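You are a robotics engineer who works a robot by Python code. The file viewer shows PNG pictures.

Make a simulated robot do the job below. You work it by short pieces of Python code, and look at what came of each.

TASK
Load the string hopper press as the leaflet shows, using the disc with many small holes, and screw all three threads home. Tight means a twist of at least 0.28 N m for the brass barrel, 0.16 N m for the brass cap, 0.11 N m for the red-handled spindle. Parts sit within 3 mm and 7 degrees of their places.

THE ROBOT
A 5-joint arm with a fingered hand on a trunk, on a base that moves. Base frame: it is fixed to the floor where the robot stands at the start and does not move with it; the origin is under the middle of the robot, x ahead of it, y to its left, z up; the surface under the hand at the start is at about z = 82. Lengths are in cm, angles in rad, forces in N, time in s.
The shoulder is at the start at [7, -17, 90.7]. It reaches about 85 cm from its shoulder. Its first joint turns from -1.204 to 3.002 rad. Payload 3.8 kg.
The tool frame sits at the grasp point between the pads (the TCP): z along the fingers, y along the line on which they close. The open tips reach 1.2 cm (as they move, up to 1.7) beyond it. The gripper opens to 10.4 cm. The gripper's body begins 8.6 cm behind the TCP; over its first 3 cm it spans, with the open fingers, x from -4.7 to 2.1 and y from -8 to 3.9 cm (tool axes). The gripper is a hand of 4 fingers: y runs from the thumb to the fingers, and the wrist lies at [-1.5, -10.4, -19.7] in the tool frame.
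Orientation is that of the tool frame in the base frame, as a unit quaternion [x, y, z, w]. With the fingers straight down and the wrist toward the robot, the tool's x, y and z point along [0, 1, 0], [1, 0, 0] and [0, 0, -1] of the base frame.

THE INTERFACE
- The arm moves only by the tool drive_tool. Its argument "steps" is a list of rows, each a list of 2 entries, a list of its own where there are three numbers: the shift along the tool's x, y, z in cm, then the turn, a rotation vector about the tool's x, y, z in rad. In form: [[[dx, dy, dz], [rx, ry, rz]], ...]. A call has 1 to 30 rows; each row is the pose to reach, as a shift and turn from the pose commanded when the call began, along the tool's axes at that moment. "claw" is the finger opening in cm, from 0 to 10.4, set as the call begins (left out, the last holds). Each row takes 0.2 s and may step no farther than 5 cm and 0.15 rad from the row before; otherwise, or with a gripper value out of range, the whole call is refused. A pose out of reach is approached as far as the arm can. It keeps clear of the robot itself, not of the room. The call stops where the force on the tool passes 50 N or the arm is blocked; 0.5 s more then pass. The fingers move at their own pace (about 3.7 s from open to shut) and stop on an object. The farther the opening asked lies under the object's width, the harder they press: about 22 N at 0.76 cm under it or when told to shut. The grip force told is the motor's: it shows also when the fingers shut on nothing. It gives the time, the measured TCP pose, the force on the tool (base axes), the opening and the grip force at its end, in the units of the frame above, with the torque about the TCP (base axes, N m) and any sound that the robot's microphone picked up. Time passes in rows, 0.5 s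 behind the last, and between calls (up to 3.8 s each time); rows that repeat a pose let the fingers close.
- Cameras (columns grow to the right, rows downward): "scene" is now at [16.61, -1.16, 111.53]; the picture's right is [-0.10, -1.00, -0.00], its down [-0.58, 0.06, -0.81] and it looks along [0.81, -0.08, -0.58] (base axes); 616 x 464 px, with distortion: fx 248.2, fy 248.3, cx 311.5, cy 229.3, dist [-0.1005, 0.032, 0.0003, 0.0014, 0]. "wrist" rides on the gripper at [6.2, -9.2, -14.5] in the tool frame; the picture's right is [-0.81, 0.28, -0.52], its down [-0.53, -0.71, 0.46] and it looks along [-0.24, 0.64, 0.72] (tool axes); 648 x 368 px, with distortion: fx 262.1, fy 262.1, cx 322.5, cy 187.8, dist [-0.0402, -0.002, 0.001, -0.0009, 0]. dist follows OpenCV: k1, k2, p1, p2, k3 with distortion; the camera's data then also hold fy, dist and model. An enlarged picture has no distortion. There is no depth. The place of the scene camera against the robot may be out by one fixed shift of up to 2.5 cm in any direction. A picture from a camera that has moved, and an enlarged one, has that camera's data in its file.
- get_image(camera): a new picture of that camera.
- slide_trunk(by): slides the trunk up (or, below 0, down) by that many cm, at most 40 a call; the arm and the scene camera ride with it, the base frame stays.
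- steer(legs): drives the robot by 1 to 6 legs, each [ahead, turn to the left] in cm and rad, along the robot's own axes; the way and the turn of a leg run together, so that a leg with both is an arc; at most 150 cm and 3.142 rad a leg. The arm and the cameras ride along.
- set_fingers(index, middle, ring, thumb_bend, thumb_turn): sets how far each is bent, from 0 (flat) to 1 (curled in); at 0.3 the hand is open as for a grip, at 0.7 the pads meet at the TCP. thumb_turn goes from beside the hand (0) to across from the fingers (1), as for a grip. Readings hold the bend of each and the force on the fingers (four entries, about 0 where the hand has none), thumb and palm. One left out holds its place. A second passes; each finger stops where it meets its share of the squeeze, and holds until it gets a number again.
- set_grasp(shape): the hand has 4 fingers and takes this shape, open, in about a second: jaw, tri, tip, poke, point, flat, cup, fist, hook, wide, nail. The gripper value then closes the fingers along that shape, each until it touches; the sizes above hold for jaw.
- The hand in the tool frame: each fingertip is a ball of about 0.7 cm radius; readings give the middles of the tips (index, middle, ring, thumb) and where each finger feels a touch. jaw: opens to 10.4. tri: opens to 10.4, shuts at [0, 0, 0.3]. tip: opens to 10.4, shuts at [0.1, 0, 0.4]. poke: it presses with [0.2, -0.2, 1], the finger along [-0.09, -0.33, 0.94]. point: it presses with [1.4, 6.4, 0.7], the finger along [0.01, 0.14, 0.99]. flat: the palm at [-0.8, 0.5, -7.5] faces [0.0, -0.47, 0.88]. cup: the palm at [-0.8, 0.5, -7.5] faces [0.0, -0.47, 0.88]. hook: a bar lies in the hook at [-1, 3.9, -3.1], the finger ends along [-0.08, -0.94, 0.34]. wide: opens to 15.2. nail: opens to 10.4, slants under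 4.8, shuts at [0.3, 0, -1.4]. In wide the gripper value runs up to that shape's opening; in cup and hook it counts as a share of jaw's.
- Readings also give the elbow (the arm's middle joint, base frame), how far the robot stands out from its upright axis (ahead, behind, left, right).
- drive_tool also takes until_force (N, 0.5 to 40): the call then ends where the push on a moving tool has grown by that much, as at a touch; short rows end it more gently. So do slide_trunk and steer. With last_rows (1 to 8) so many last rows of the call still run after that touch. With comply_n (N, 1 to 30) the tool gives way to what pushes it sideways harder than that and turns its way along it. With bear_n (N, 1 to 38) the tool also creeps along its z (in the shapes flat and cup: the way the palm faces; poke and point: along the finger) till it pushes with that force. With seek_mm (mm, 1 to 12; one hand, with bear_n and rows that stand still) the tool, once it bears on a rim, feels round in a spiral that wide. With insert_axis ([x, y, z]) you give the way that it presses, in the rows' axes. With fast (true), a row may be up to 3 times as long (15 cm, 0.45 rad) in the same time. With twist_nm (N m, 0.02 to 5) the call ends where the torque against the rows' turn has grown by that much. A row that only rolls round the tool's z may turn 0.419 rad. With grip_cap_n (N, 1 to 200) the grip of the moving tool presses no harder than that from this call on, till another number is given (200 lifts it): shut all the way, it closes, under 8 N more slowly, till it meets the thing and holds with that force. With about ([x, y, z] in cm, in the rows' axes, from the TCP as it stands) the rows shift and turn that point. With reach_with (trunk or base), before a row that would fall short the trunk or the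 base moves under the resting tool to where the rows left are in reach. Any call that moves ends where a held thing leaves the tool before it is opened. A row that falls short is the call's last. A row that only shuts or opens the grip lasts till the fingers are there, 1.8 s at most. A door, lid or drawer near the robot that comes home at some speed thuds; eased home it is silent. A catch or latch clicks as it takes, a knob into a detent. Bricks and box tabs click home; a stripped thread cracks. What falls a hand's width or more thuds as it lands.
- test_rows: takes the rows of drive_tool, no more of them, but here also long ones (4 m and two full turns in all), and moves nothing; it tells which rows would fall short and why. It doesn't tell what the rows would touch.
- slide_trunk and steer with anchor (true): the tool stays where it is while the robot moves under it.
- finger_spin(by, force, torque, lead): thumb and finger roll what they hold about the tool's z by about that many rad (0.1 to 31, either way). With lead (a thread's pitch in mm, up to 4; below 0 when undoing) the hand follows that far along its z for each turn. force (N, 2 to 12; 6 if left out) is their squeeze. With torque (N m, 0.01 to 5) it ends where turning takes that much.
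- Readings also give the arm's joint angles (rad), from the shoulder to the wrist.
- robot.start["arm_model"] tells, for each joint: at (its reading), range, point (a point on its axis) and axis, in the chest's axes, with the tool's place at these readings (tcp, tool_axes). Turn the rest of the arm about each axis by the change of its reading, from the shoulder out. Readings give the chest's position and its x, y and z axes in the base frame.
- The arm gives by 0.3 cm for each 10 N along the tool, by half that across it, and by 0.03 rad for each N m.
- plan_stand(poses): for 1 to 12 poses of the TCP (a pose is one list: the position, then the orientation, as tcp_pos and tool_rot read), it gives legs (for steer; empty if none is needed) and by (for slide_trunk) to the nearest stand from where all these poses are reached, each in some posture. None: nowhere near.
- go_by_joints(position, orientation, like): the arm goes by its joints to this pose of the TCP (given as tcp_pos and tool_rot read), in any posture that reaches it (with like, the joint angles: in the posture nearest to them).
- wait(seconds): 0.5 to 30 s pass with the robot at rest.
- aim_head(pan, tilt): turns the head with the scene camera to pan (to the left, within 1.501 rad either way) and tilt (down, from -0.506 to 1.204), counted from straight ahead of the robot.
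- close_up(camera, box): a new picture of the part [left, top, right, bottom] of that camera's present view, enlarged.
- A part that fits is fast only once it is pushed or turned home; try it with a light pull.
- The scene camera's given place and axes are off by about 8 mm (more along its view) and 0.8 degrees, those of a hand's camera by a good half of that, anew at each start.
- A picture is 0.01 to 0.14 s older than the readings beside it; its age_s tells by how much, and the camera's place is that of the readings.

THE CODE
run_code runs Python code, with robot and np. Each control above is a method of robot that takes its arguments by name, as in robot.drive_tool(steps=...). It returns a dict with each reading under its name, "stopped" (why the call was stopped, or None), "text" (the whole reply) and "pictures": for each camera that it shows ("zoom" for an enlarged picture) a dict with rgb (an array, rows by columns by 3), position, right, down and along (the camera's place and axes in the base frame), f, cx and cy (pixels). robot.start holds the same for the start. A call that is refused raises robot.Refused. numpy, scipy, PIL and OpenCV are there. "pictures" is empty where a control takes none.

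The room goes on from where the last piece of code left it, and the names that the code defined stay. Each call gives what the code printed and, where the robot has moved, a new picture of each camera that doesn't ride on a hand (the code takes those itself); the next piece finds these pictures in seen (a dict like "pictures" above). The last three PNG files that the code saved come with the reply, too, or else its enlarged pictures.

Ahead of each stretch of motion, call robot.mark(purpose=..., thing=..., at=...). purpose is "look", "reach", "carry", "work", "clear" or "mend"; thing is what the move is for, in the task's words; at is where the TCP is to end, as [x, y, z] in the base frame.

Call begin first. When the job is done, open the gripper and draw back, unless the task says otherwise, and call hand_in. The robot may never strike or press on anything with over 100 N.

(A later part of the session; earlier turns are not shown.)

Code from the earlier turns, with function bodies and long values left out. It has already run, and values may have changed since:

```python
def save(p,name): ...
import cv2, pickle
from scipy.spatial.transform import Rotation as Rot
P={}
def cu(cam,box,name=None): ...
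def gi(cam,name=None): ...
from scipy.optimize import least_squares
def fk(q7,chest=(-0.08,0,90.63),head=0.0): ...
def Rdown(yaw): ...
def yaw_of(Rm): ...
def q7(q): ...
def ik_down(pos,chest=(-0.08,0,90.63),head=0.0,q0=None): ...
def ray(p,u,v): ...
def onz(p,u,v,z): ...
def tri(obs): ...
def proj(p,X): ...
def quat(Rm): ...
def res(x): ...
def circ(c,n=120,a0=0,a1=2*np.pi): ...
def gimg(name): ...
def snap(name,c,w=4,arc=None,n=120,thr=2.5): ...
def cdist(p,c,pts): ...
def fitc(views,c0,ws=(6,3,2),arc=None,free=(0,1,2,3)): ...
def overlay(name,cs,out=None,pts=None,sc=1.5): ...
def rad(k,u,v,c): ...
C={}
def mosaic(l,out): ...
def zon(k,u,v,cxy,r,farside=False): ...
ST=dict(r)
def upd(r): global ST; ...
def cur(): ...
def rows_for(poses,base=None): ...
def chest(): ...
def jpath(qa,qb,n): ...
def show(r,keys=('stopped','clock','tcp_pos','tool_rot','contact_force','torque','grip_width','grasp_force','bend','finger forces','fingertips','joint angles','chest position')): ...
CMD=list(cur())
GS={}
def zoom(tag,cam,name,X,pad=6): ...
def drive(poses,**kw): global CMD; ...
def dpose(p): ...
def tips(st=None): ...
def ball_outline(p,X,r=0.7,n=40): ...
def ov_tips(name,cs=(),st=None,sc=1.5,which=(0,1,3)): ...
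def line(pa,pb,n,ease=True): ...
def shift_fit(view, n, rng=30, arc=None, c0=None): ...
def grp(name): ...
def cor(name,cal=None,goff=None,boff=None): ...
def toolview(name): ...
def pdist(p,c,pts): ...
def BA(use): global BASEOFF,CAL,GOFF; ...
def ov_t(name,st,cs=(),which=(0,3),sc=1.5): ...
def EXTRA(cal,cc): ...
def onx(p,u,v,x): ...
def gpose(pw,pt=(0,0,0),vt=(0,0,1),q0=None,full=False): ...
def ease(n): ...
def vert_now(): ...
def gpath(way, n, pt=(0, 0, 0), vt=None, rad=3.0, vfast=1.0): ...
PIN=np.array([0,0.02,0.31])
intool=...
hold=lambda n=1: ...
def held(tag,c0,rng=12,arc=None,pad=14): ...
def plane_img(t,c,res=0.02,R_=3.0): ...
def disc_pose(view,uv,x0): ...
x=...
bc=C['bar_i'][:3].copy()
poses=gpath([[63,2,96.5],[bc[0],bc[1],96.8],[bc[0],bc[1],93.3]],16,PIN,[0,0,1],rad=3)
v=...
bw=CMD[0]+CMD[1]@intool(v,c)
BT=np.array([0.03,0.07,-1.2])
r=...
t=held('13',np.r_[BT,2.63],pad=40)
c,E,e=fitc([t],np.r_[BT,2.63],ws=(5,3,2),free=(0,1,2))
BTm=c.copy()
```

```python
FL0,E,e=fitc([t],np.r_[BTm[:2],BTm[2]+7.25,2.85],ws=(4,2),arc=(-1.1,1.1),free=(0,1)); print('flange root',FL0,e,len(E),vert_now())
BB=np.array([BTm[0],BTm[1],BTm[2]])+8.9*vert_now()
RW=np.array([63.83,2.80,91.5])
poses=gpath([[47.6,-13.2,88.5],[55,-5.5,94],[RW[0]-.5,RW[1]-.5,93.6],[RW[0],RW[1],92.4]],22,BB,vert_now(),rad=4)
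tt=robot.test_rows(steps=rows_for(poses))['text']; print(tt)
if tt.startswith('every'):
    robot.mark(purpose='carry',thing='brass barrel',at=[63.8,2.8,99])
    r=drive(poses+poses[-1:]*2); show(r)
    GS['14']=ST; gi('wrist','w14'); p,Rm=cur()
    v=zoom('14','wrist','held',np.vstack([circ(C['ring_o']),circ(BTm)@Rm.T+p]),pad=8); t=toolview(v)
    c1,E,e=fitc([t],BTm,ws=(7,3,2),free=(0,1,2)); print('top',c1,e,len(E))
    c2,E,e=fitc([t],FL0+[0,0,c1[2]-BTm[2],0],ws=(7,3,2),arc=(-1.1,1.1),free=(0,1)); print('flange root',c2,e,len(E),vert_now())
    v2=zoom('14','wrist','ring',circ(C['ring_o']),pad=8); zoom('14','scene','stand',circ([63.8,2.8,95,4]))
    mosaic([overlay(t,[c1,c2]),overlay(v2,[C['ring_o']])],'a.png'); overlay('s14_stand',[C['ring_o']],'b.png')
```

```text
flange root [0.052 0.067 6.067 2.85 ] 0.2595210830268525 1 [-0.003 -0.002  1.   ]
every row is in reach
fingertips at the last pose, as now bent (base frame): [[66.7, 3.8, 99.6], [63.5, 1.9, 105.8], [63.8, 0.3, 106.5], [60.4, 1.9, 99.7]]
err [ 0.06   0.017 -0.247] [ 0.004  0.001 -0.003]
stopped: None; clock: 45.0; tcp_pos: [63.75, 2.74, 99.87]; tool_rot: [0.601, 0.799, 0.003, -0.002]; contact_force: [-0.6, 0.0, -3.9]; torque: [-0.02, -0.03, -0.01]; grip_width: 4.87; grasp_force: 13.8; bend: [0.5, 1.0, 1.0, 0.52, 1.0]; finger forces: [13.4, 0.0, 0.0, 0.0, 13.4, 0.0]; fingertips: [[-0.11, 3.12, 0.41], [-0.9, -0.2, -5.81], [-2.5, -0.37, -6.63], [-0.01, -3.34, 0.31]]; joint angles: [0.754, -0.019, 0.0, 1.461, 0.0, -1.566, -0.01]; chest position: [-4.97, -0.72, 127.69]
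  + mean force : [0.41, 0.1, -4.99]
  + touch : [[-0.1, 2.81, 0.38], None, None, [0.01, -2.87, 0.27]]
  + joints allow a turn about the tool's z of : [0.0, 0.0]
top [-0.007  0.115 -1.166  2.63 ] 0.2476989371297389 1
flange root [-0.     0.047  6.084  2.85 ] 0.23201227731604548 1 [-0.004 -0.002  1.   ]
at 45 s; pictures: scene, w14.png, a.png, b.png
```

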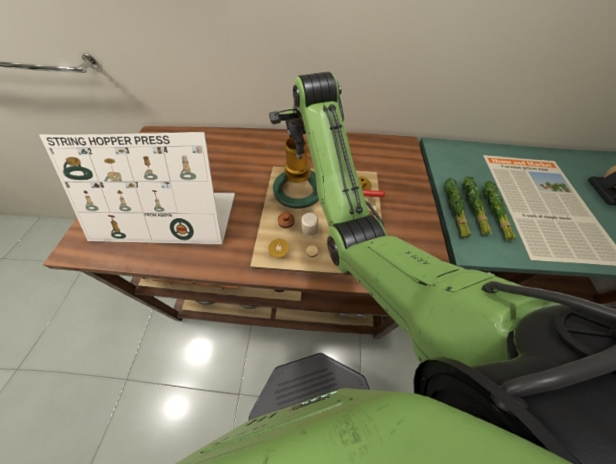

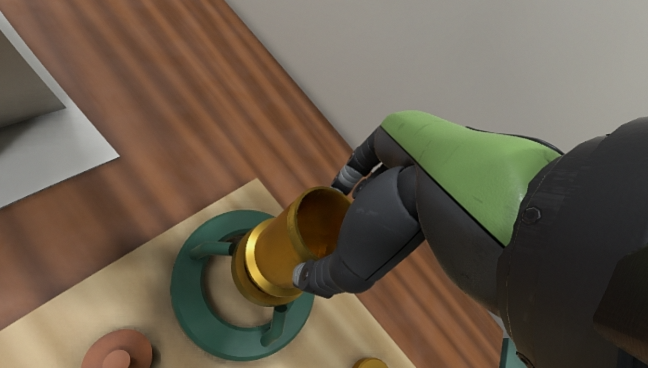

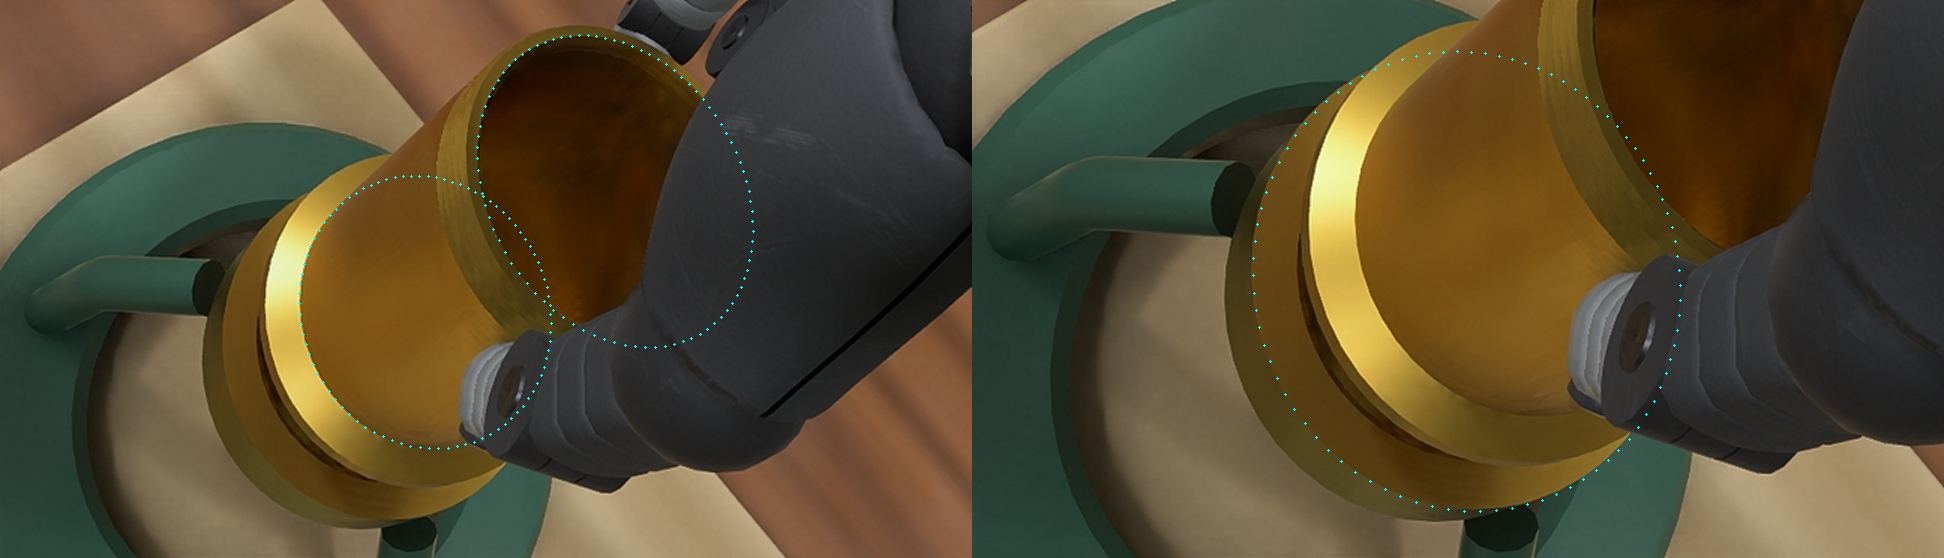

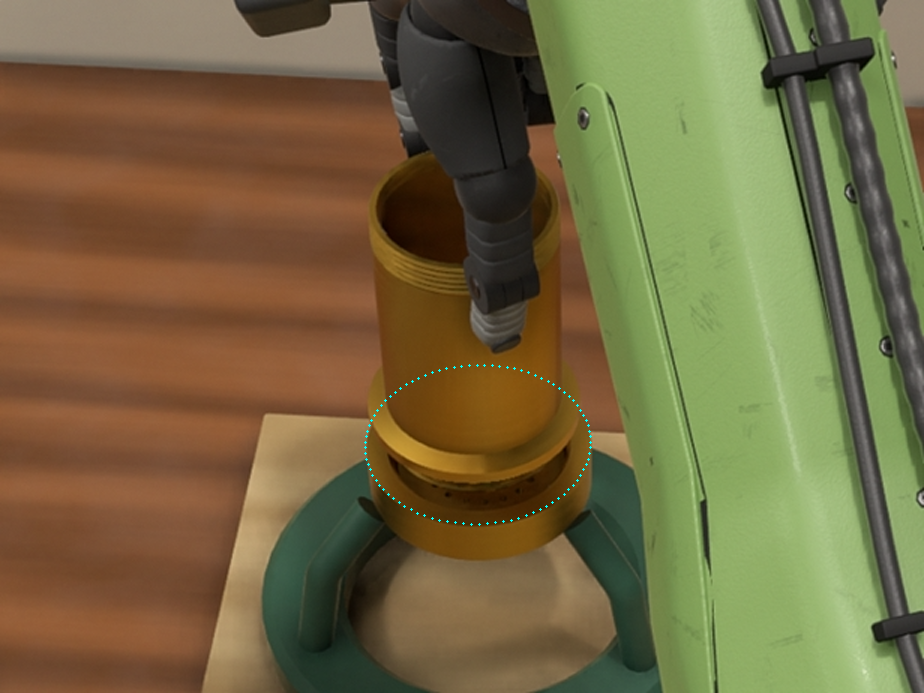

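```python
c,E,e=fitc([v2],C['ring_o'],ws=(6,3,2),arc=(-1.2,1.2),free=(0,1)); rt=intool(v2,c); print(c,e,rt)
BB=np.array([0.0,0.06,7.73])
rw=CMD[0]+CMD[1]@rt; print(rw, CMD[0]+CMD[1]@BB)
tg=0.7*rw+0.3*RW
robot.mark(purpose='carry',thing='brass barrel',at=[63.8,2.8,98.6])
r=drive(gpath([[tg[0],tg[1],91.9],[tg[0],tg[1],90.3]],10,BB,[0,-0.004,1],rad=0.2,vfast=3),until_force=6); show(r)
def bar_look(tag):
    GS[tag]=ST; gi('wrist','w'+tag); p,Rm=cur()
    v=zoom(tag,'wrist','held',np.vstack([circ(C['ring_o']),circ([RW[0],RW[1],100,2.9])]),pad=8)
    s_=zoom(tag,'scene','stand',circ([63.8,2.8,93,4]))
    mosaic([overlay(v,[]),overlay(s_,[])],'a.png'); return v,s_
v,s_=bar_look('15')
```

```text
[63.807  2.871 91.499  3.798] 0.21804148293027936 [-0.126  0.012  8.363]
[63.767  2.653 91.667] [63.777  2.784 92.301]
stopped: stopped in row 7: the force on the tool changed by as much as was asked; the commanded pose now lies on the row's line, as far along as the tool got; clock: 46.9; tcp_pos: [63.64, 2.68, 99.23]; tool_rot: [0.599, 0.801, 0.002, 0.001]; contact_force: [0.7, 0.8, -3.0]; torque: [-0.01, -0.02, 0.0]; grip_width: 4.95; grasp_force: 13.9; bend: [0.5, 1.0, 1.0, 0.52, 1.0]; finger forces: [13.9, 0.0, 0.1, 0.0, 13.3, 0.0]; fingertips: [[-0.12, 3.34, 0.35], [-0.9, -0.2, -5.81], [-2.5, -0.37, -6.63], [-0.11, -3.37, 0.3]]; joint angles: [0.742, -0.019, 0.0, 1.459, 0.0, -1.552, -0.021]; chest position: [-5.01, -0.72, 127.68]
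  + touch : [[-0.15, 2.9, 0.37], None, None, [-0.12, -2.77, 0.36]]
  + joints allow a turn about the tool's z of : [0.0, 0.0]
  + stopped in row 7 : the force on the tool changed by as much as was asked; the commanded pose now lies on the row's line, as far along as the tool got
at 47 s; pictures: scene, w15.png, a.png
```

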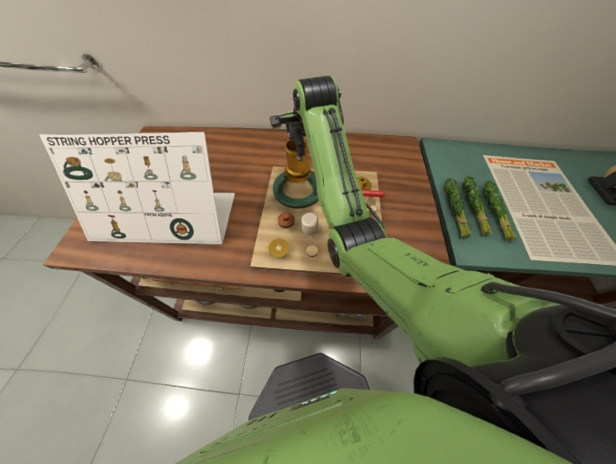

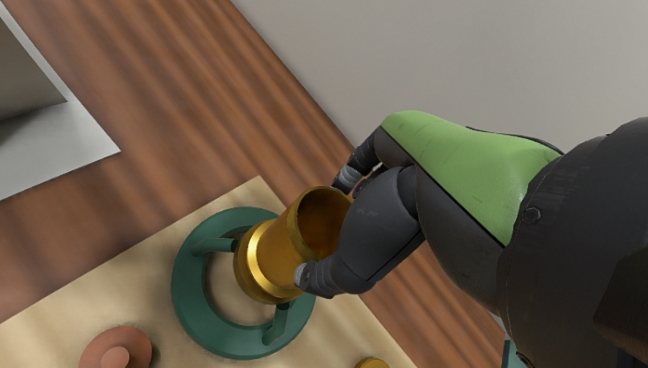

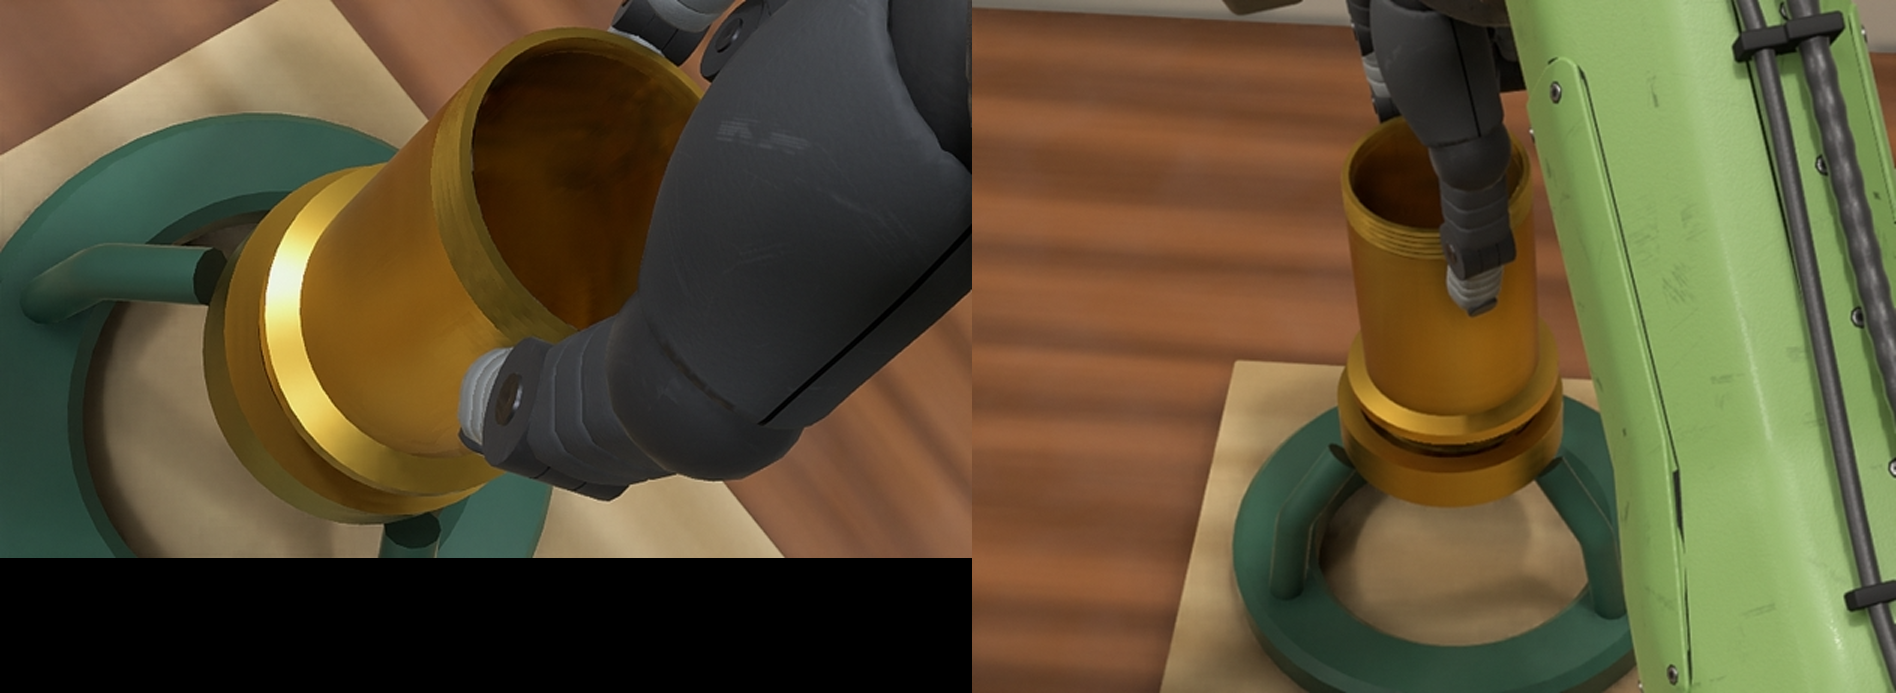

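```python
def bar_meas(v,s_,ztop=100.3):
    ro,E,e0=fitc([v],C['ring_o'],ws=(6,3,2),arc=(-1.3,1.3),free=(0,1))
    c1,E,e1=shift_fit(v,None,rng=14,c0=[ro[0],ro[1],ztop,2.63])
    c2,E,e2=fitc([v],[c1[0],c1[1],c1[2]-7.25,2.85],ws=(7,3,2),arc=(-1.1,1.1),free=(0,1))
    print('wrist: ring',ro,'top-ring',c1[:3]-ro[:3],'flange-ring',c2[:3]-ro[:3],np.round([e0,e1,e2],2),'ring in tool',intool(v,ro),'top in tool',intool(v,c1))
    rs,E,e0=fitc([s_],C['ring_o'],ws=(3,2),arc=(-1.5,1.5),free=(0,1))
    d1,E,e1=fitc([s_],[rs[0],rs[1],c1[2],2.63],ws=(4,2),arc=(-2.5,-0.2),free=(0,1))
    d2,E,e2=fitc([s_],[rs[0],rs[1],c1[2]-7.25,2.85],ws=(4,2),arc=(-1.3,1.3),free=(0,1))
    print('scene: ring',rs,'top-ring',d1[:3]-rs[:3],'flange-ring',d2[:3]-rs[:3],np.round([e0,e1,e2],2))
    mosaic([overlay(v,[ro,c1,c2]),overlay(s_,[rs,d1,d2])],'a.png')
    return ro,c1,c2
ro,c1,c2=bar_meas(v,s_)
```

```text
wrist: ring [63.821  2.883 91.499  3.798] top-ring [0.025 0.05  8.779] flange-ring [-0.006 -0.112  1.529] [0.23 0.24 0.19] ring in tool [-0.062  0.103  7.644] top in tool [-0.009  0.18  -1.134]
scene: ring [63.696  2.814 91.499  3.798] top-ring [0.112 0.048 8.779] flange-ring [ 0.077 -0.081  1.529] [0.22 0.2  0.23]
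at 47 s; pictures: a.png
```

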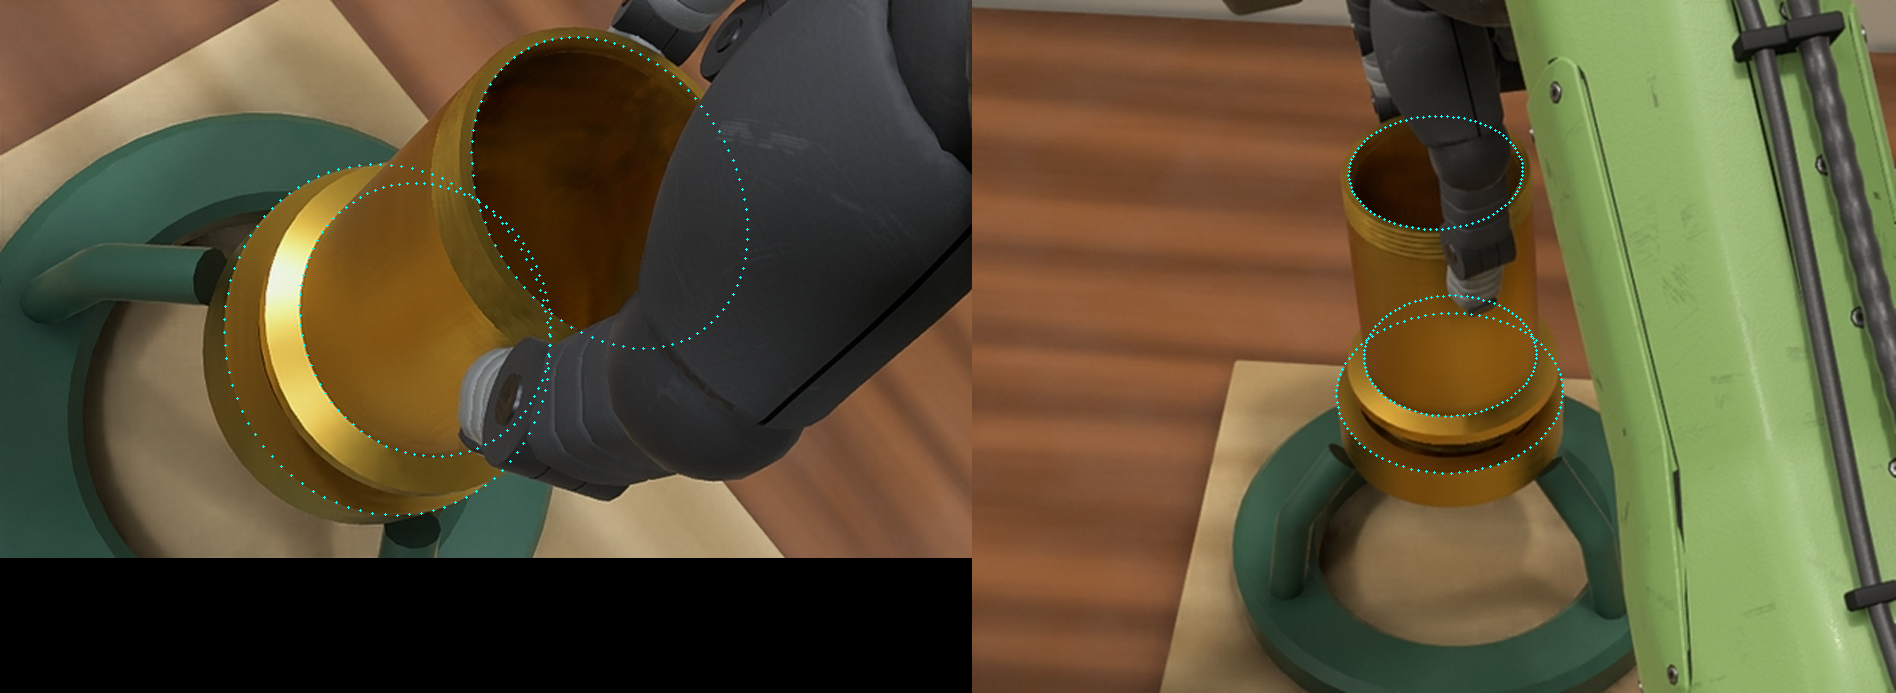

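```python
robot.mark(purpose='work',thing='brass barrel',at=[63.8,2.8,98.7])
pz=gpose(CMD[0]+[0.04,0.08,-0.1],vt=[-0.008,-0.004,1])
r=drive([pz]*6,bear_n=5); show(r)
v,s_=bar_look('16'); ro,c1,c2=bar_meas(v,s_,ST['tcp_pos'][2]+1.15)
```

```text
stopped: None; clock: 48.2; tcp_pos: [63.66, 2.7, 99.18]; tool_rot: [0.599, 0.801, 0.002, 0.001]; contact_force: [0.4, 1.1, 1.5]; torque: [-0.03, 0.02, 0.0]; grip_width: 4.95; grasp_force: 13.9; bend: [0.5, 1.0, 1.0, 0.52, 1.0]; finger forces: [13.9, 0.0, 0.1, 0.1, 13.6, 0.1]; fingertips: [[-0.12, 3.34, 0.35], [-0.9, -0.2, -5.81], [-2.5, -0.37, -6.63], [-0.11, -3.37, 0.3]]; joint angles: [0.742, -0.019, 0.0, 1.454, 0.0, -1.548, -0.021]; chest position: [-5.11, -0.71, 127.76]
  + mean force : [-0.3, 1.46, 0.78]
  + touch : [[-0.11, 2.92, 0.34], None, None, [-0.06, -2.84, 0.35]]
  + joints allow a turn about the tool's z of : [0.0, 0.0]
wrist: ring [63.848  2.839 91.499  3.798] top-ring [0.037 0.097 8.841] flange-ring [-0.017 -0.109  1.591] [0.24 0.25 0.23] ring in tool [-0.102  0.114  7.732] top in tool [-0.002  0.219 -1.108]
scene: ring [63.704  2.806 91.499  3.798] top-ring [0.006 0.08  8.841] flange-ring [ 0.003 -0.069  1.591] [0.23 0.05 0.27]
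at 48 s; pictures: scene, w16.png, a.png
```

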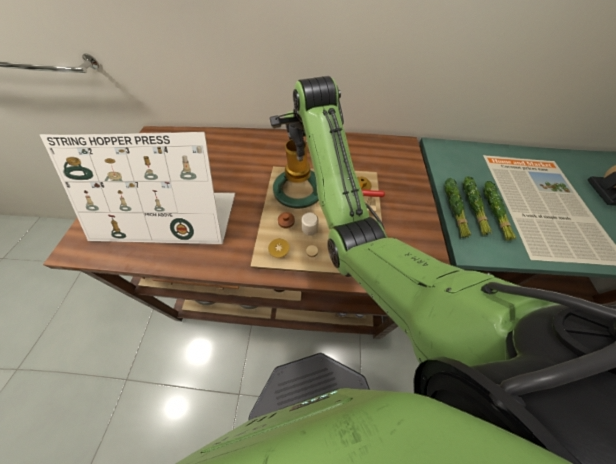

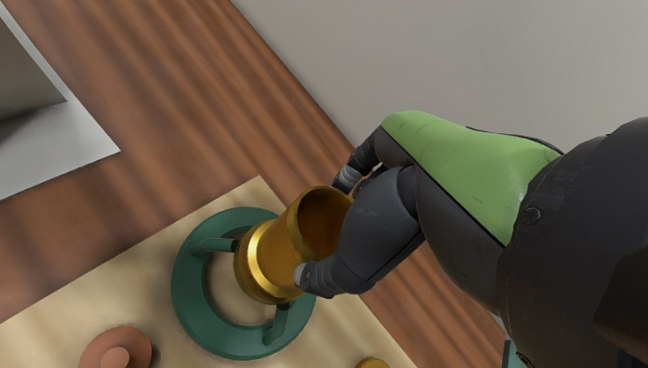

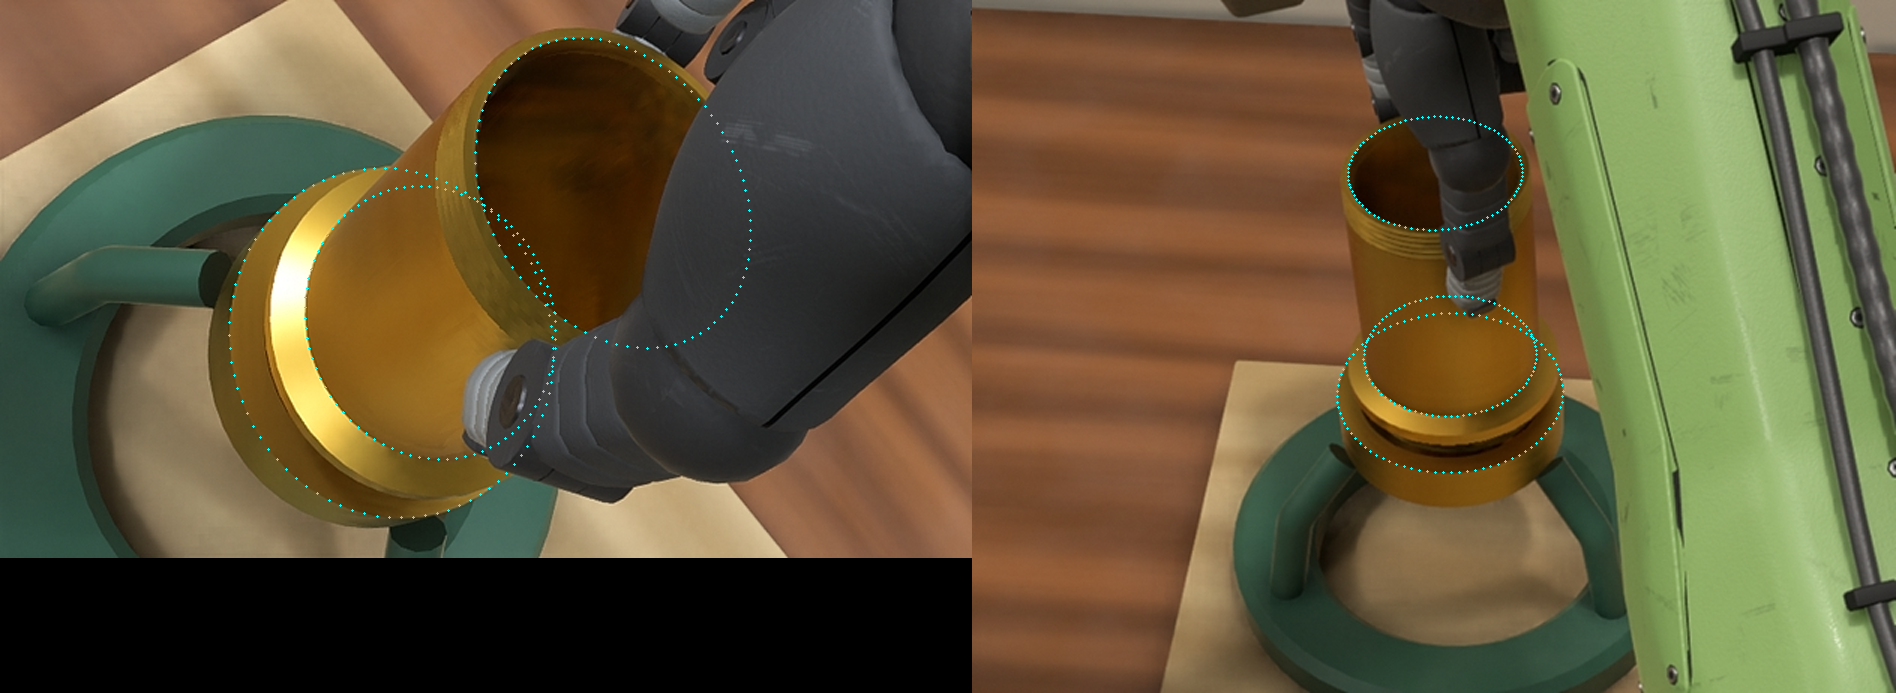

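```python
robot.mark(purpose='mend',thing='brass barrel',at=[63.7,2.75,99.5])
r=drive([gpose(CMD[0]+[0,0.0,0.2]),gpose(CMD[0]+[0,0.0,0.4])]+[gpose(CMD[0]+[0,0.0,0.4])]*2); show(r)
v,s_=bar_look('17'); ro,c1,c2=bar_meas(v,s_,ST['tcp_pos'][2]+1.15)
v2=zoom('17','wrist','ring',circ(C['ring_o']),pad=2)
im=np.asarray(P[s_]['rgb']).astype(np.uint8)[200:350,220:420]
mosaic([overlay(v2,[]),cv2.resize(im,None,fx=4,fy=4,interpolation=cv2.INTER_CUBIC)],'b.png')
```

```text
err [-0.05  0.05 -0.03] [ 0.003  0.    -0.001]
stopped: None; clock: 49.9; tcp_pos: [63.61, 2.75, 99.55]; tool_rot: [0.598, 0.802, 0.001, -0.001]; contact_force: [-0.2, 0.5, -5.4]; torque: [-0.02, -0.04, -0.02]; grip_width: 4.95; grasp_force: 13.7; bend: [0.5, 1.0, 1.0, 0.52, 1.0]; finger forces: [13.6, 0.1, 0.1, 0.0, 13.6, 0.1]; fingertips: [[-0.12, 3.34, 0.35], [-0.9, -0.2, -5.81], [-2.5, -0.37, -6.63], [-0.11, -3.37, 0.3]]; joint angles: [0.749, -0.019, 0.0, 1.457, 0.0, -1.56, -0.021]; chest position: [-4.98, -0.55, 127.69]
  + mean force : [-0.09, -0.04, -4.64]
  + touch : [[-0.13, 2.88, 0.38], None, None, [-0.12, -2.77, 0.35]]
  + joints allow a turn about the tool's z of : [0.0, 0.0]
wrist: ring [63.83   2.84  91.499  3.798] top-ring [0.092 0.022 9.106] flange-ring [-0.014 -0.048  1.856] [0.21 0.24 0.23] ring in tool [-0.062  0.099  7.985] top in tool [-0.046  0.182 -1.121]
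scene: ring [63.709  2.811 91.499  3.798] top-ring [0.097 0.01  9.106] flange-ring [ 0.014 -0.039  1.856] [0.24 0.19 0.23]
at 50 s; pictures: scene, w17.png, a.png, b.png
```

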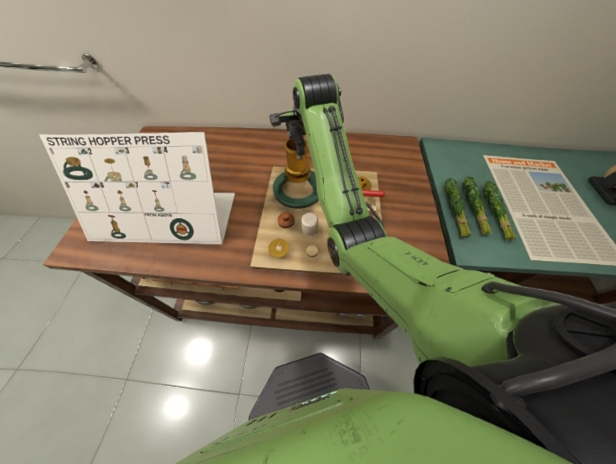

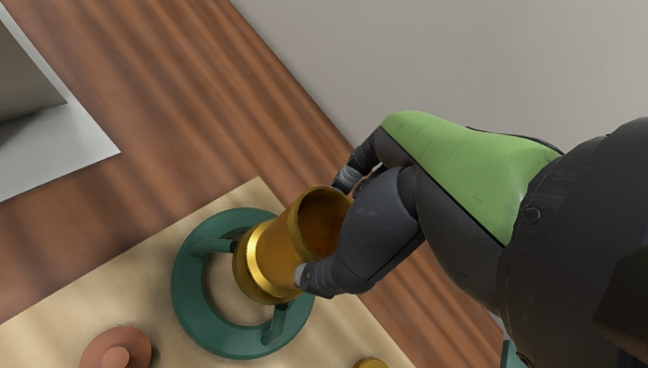

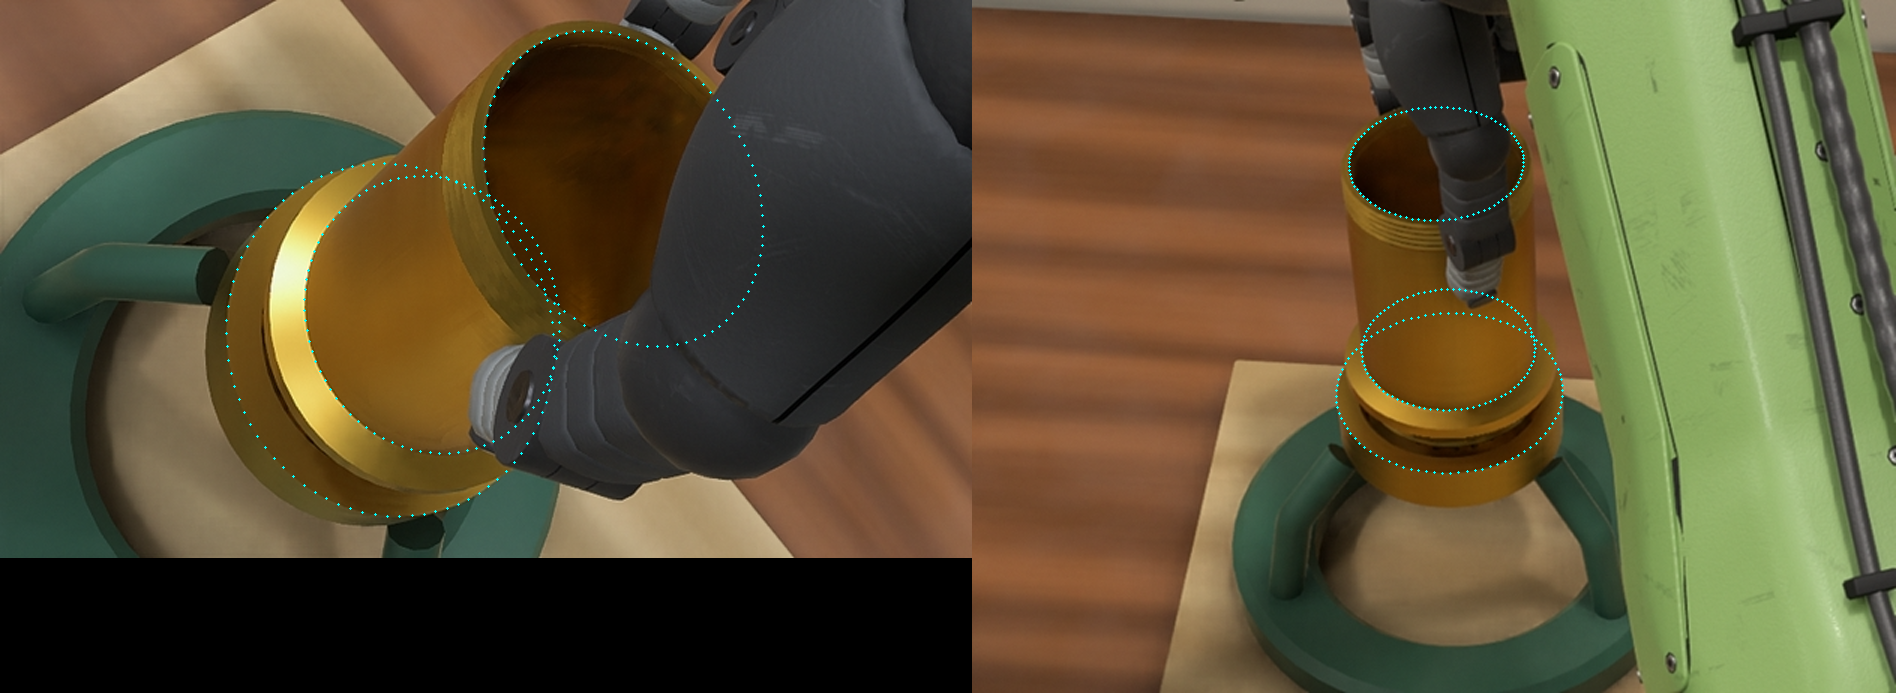

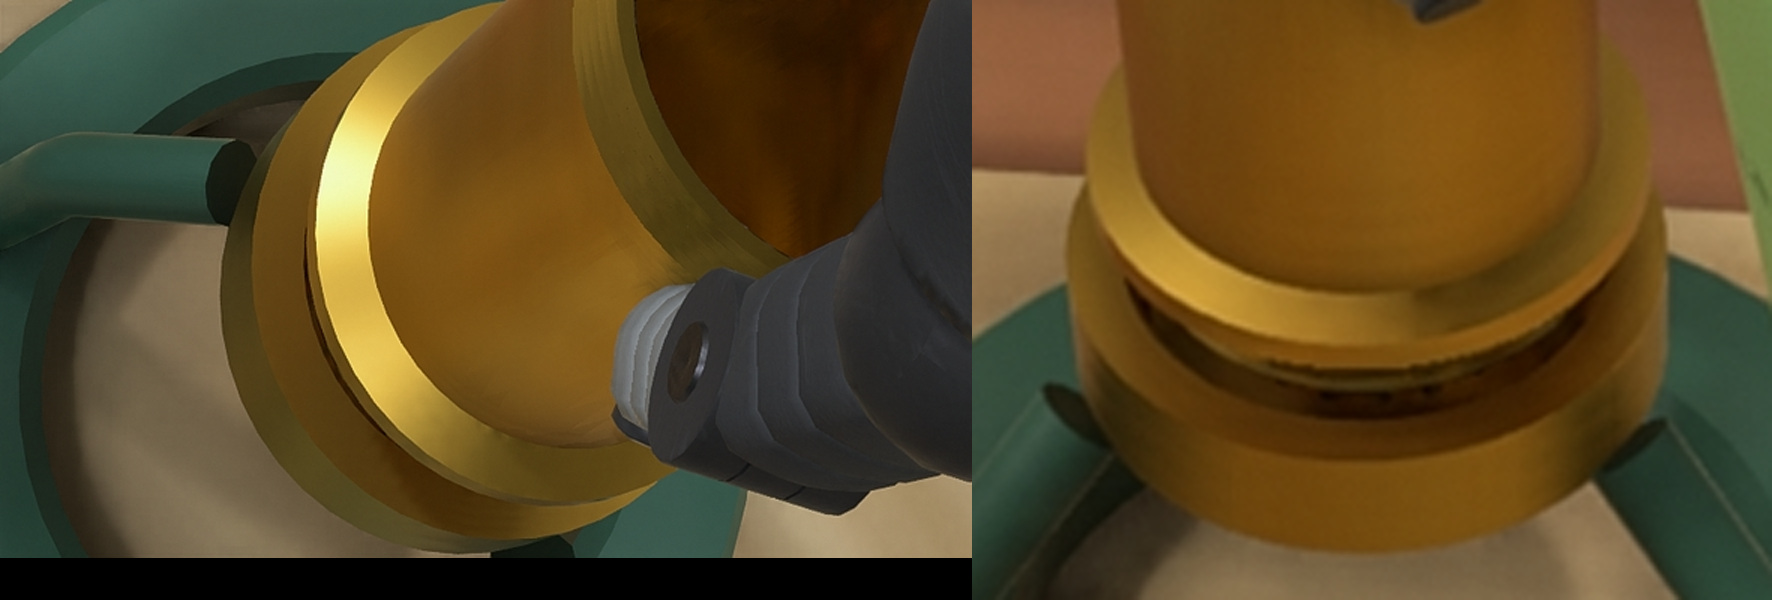

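```python
robot.mark(purpose='carry',thing='brass barrel',at=[63.6,2.8,98.7])
b0=CMD[0]+CMD[1]@BB; d=np.array([-0.06,0.09,0]); Rk=CMD[1].copy()
poses=[(CMD[0]+d+[0,0,-dz],Rk) for dz in (0.05,0.15,0.3,0.5,0.7,0.9,1.1,1.3,1.5)]
r=drive(poses,until_force=5); show(r)
v,s_=bar_look('18'); ro,c1,c2=bar_meas(v,s_,ST['tcp_pos'][2]+1.15)
```

```text
stopped: stopped in row 6: the force on the tool changed by as much as was asked; the commanded pose now lies on the row's line, as far along as the tool got; clock: 51.5; tcp_pos: [63.58, 2.82, 99.27]; tool_rot: [0.598, 0.802, 0.001, -0.002]; contact_force: [0.2, -0.3, -3.3]; torque: [0.03, 0.03, 0.01]; grip_width: 4.95; grasp_force: 14.4; bend: [0.5, 1.0, 1.0, 0.52, 1.0]; finger forces: [13.3, 0.0, 0.1, 0.0, 13.1, 0.0]; fingertips: [[-0.12, 3.34, 0.35], [-0.9, -0.2, -5.81], [-2.5, -0.37, -6.63], [-0.11, -3.37, 0.3]]; joint angles: [0.745, -0.021, 0.0, 1.457, 0.0, -1.557, -0.021]; chest position: [-5.02, -0.57, 127.68]
  + touch : [[-0.07, 2.81, 0.39], None, None, [0.01, -2.74, 0.27]]
  + joints allow a turn about the tool's z of : [0.0, 0.0]
  + stopped in row 6 : the force on the tool changed by as much as was asked; the commanded pose now lies on the row's line, as far along as the tool got
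wrist: ring [63.786  2.877 91.499  3.798] top-ring [0.011 0.038 8.833] flange-ring [-0.129  0.068  1.583] [0.25 0.24 0.24] ring in tool [-0.119  0.175  7.705] top in tool [-0.066  0.185 -1.128]
scene: ring [63.703  2.814 91.499  3.798] top-ring [0.108 0.034 8.833] flange-ring [-0.06   0.07   1.583] [0.23 0.11 0.26]
at 52 s; pictures: scene, w18.png, a.png
```

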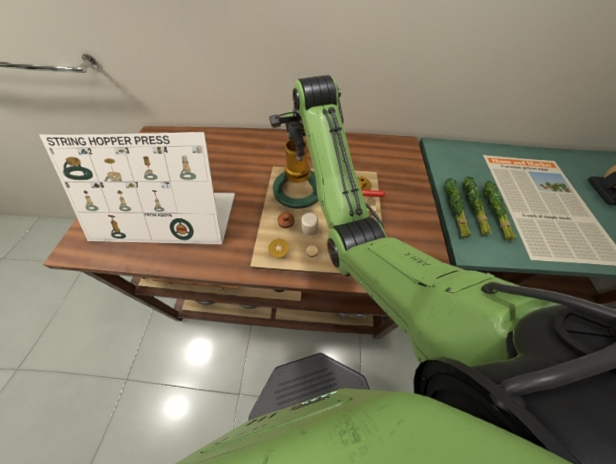

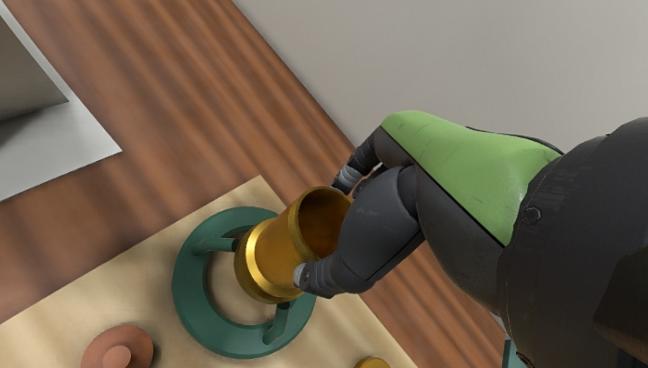

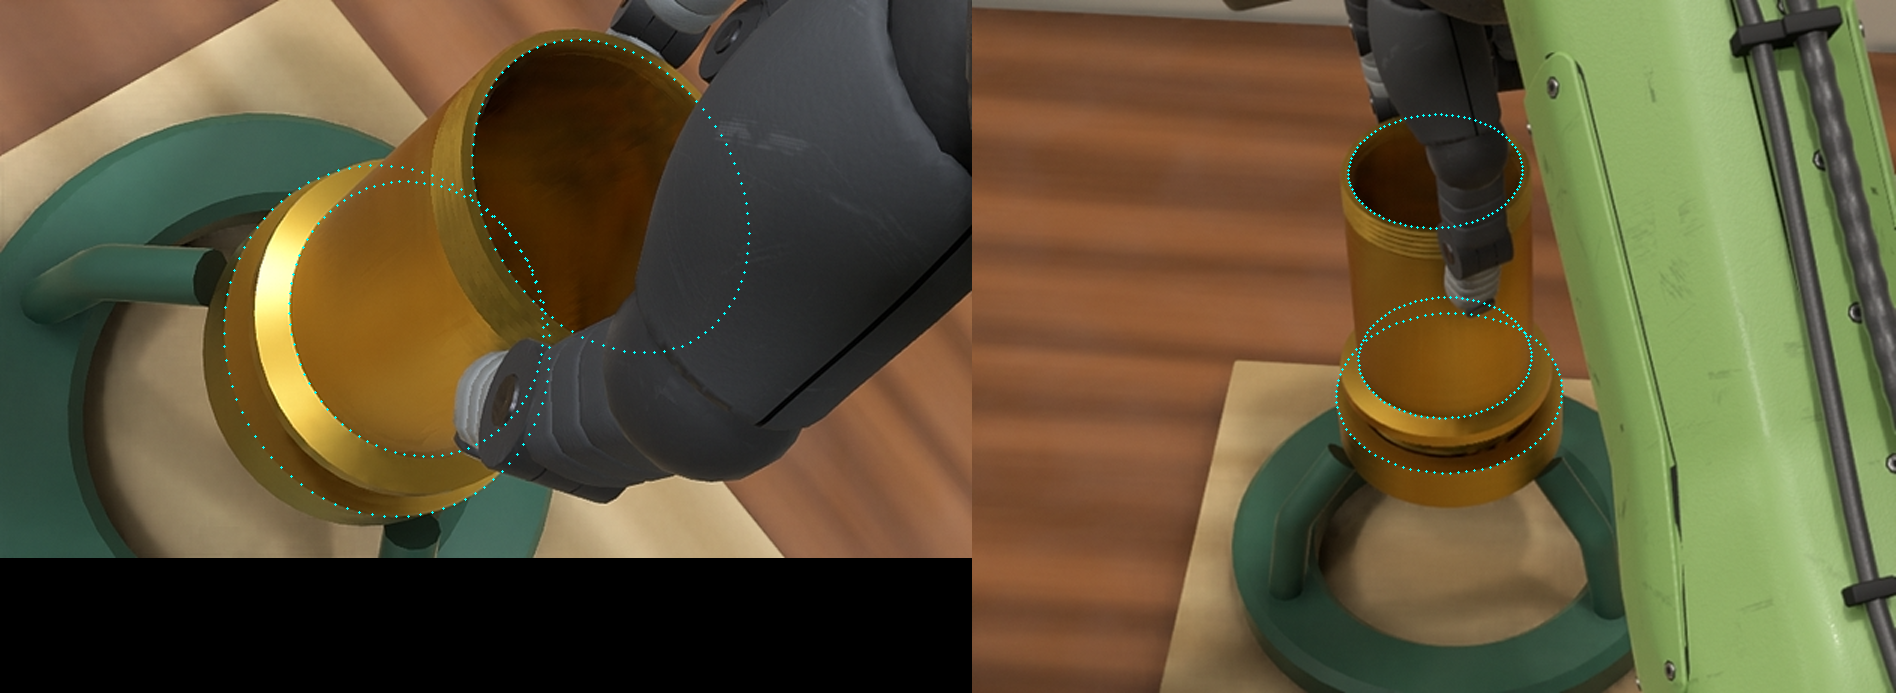

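```python
robot.mark(purpose='work',thing='brass barrel',at=[63.7,2.7,98.8])
Rk=CMD[1].copy()
poses=[(CMD[0]+np.array([0.09,-0.14,-0.04])*k,Rk) for k in (0.25,0.5,0.75,1,1,1)]
r=drive(poses); show(r)
v,s_=bar_look('19'); ro,c1,c2=bar_meas(v,s_,ST['tcp_pos'][2]+1.15)
```

```text
err [-0.04  0.02  0.05] [-0.003 -0.     0.   ]
stopped: None; clock: 52.8; tcp_pos: [63.63, 2.7, 99.28]; tool_rot: [0.598, 0.802, 0.0, -0.001]; contact_force: [0.5, 0.9, -0.7]; torque: [-0.02, 0.06, -0.02]; grip_width: 4.96; grasp_force: 14.2; bend: [0.5, 1.0, 1.0, 0.52, 1.0]; finger forces: [13.6, 0.0, 0.1, 0.1, 13.0, 0.0]; fingertips: [[-0.12, 3.34, 0.35], [-0.9, -0.2, -5.81], [-2.5, -0.37, -6.63], [-0.03, -3.27, 0.33]]; joint angles: [0.745, -0.019, 0.0, 1.452, 0.0, -1.553, -0.021]; chest position: [-4.98, -0.66, 127.58]
  + mean force : [-0.03, 0.17, -1.31]
  + touch : [[-0.08, 2.94, 0.34], None, None, [0.05, -2.8, 0.29]]
  + joints allow a turn about the tool's z of : [0.0, 0.0]
wrist: ring [63.892  2.779 91.499  3.798] top-ring [ 0.07  -0.     8.871] flange-ring [-0.109  0.046  1.621] [0.24 0.25 0.27] ring in tool [-0.043  0.146  7.744] top in tool [-0.063  0.215 -1.127]
scene: ring [63.694  2.815 91.499  3.798] top-ring [ 0.118 -0.025  8.871] flange-ring [-0.061  0.045  1.621] [0.23 0.19 0.23]
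at 53 s; pictures: scene, w19.png, a.png
```

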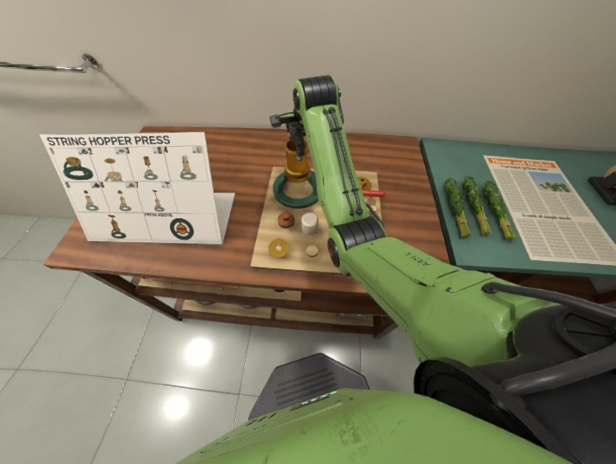

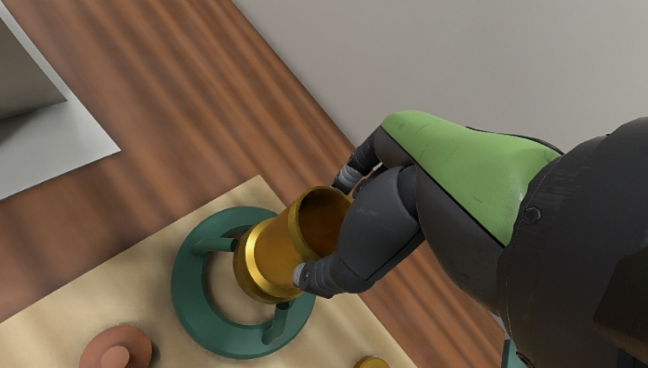

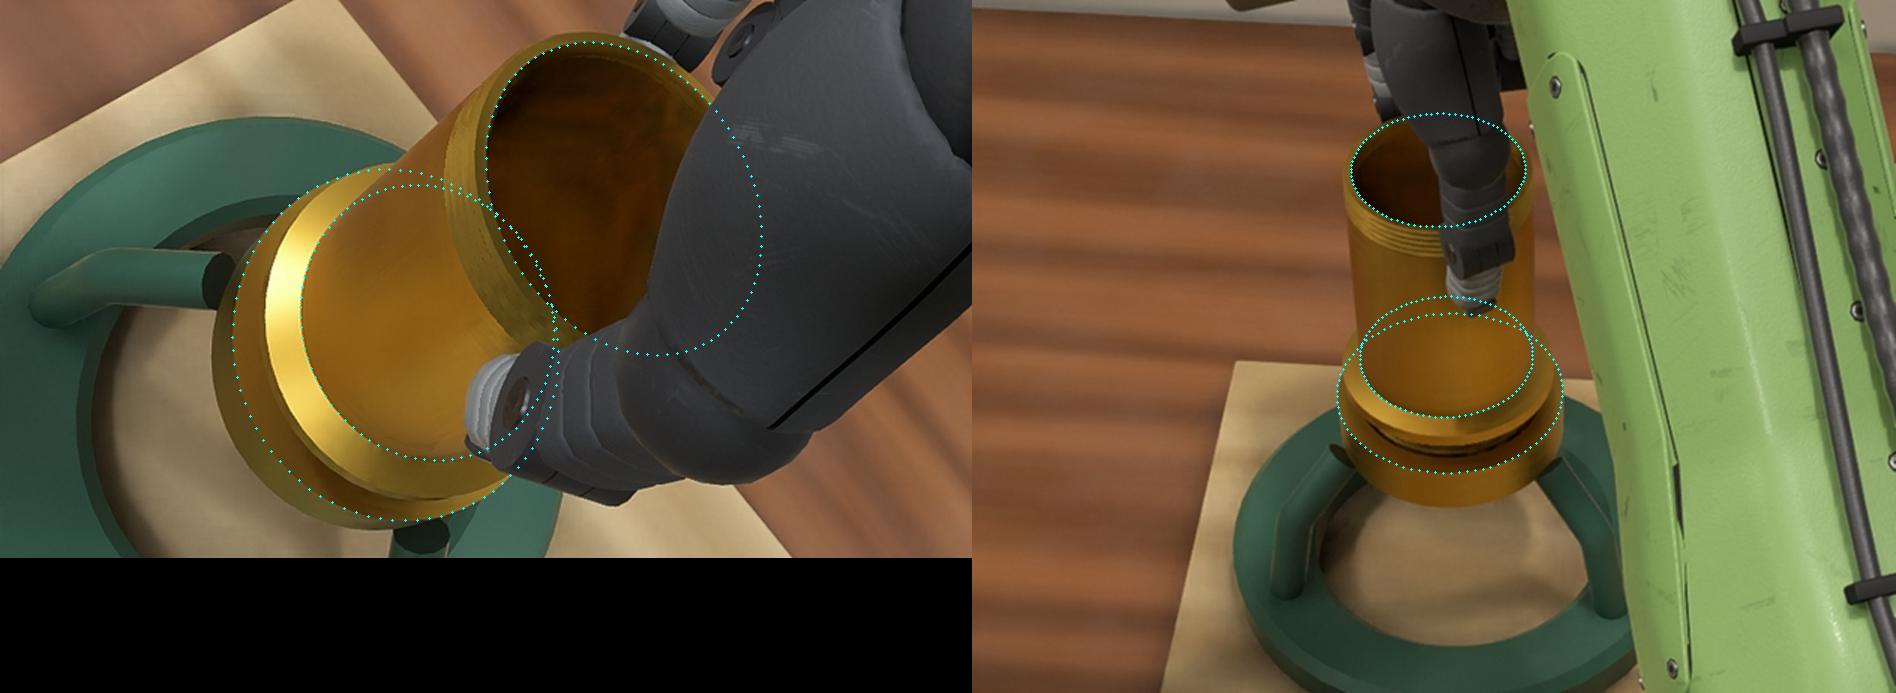

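```python
Rk=CMD[1].copy()
poses=[(CMD[0]+np.array([0.05,-0.01,0.17])*k,Rk) for k in (0.5,1,1,1,1)]
r=drive(poses); show(r)
v,s_=bar_look('20'); ro,c1,c2=bar_meas(v,s_,ST['tcp_pos'][2]+1.15)
```

```text
err [-0.066 -0.007 -0.087] [-0.002 -0.     0.   ]
stopped: None; clock: 53.9; tcp_pos: [63.64, 2.67, 99.33]; tool_rot: [0.598, 0.802, 0.0, -0.001]; contact_force: [0.7, -0.6, -3.3]; torque: [-0.01, 0.08, -0.03]; grip_width: 4.96; grasp_force: 13.7; bend: [0.5, 1.0, 1.0, 0.52, 1.0]; finger forces: [13.0, 0.0, 0.0, 0.1, 13.3, 0.0]; fingertips: [[-0.12, 3.34, 0.35], [-0.9, -0.2, -5.81], [-2.5, -0.37, -6.63], [-0.03, -3.27, 0.33]]; joint angles: [0.747, -0.017, 0.0, 1.454, 0.0, -1.557, -0.021]; chest position: [-4.94, -0.67, 127.58]
  + mean force : [-0.66, 0.06, -3.72]
  + touch : [[-0.11, 2.78, 0.32], None, None, [0.0, -2.81, 0.3]]
  + joints allow a turn about the tool's z of : [0.0, 0.0]
wrist: ring [63.892  2.785 91.499  3.798] top-ring [ 0.077 -0.039  8.864] flange-ring [-0.103  0.027  1.614] [0.24 0.27 0.33] ring in tool [-0.013  0.154  7.785] top in tool [-0.071  0.211 -1.079]
scene: ring [63.708  2.811 91.499  3.798] top-ring [ 0.152 -0.058  8.864] flange-ring [-0.047  0.03   1.614] [0.24 0.3  0.26]
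at 54 s; pictures: scene, w20.png, a.png
```

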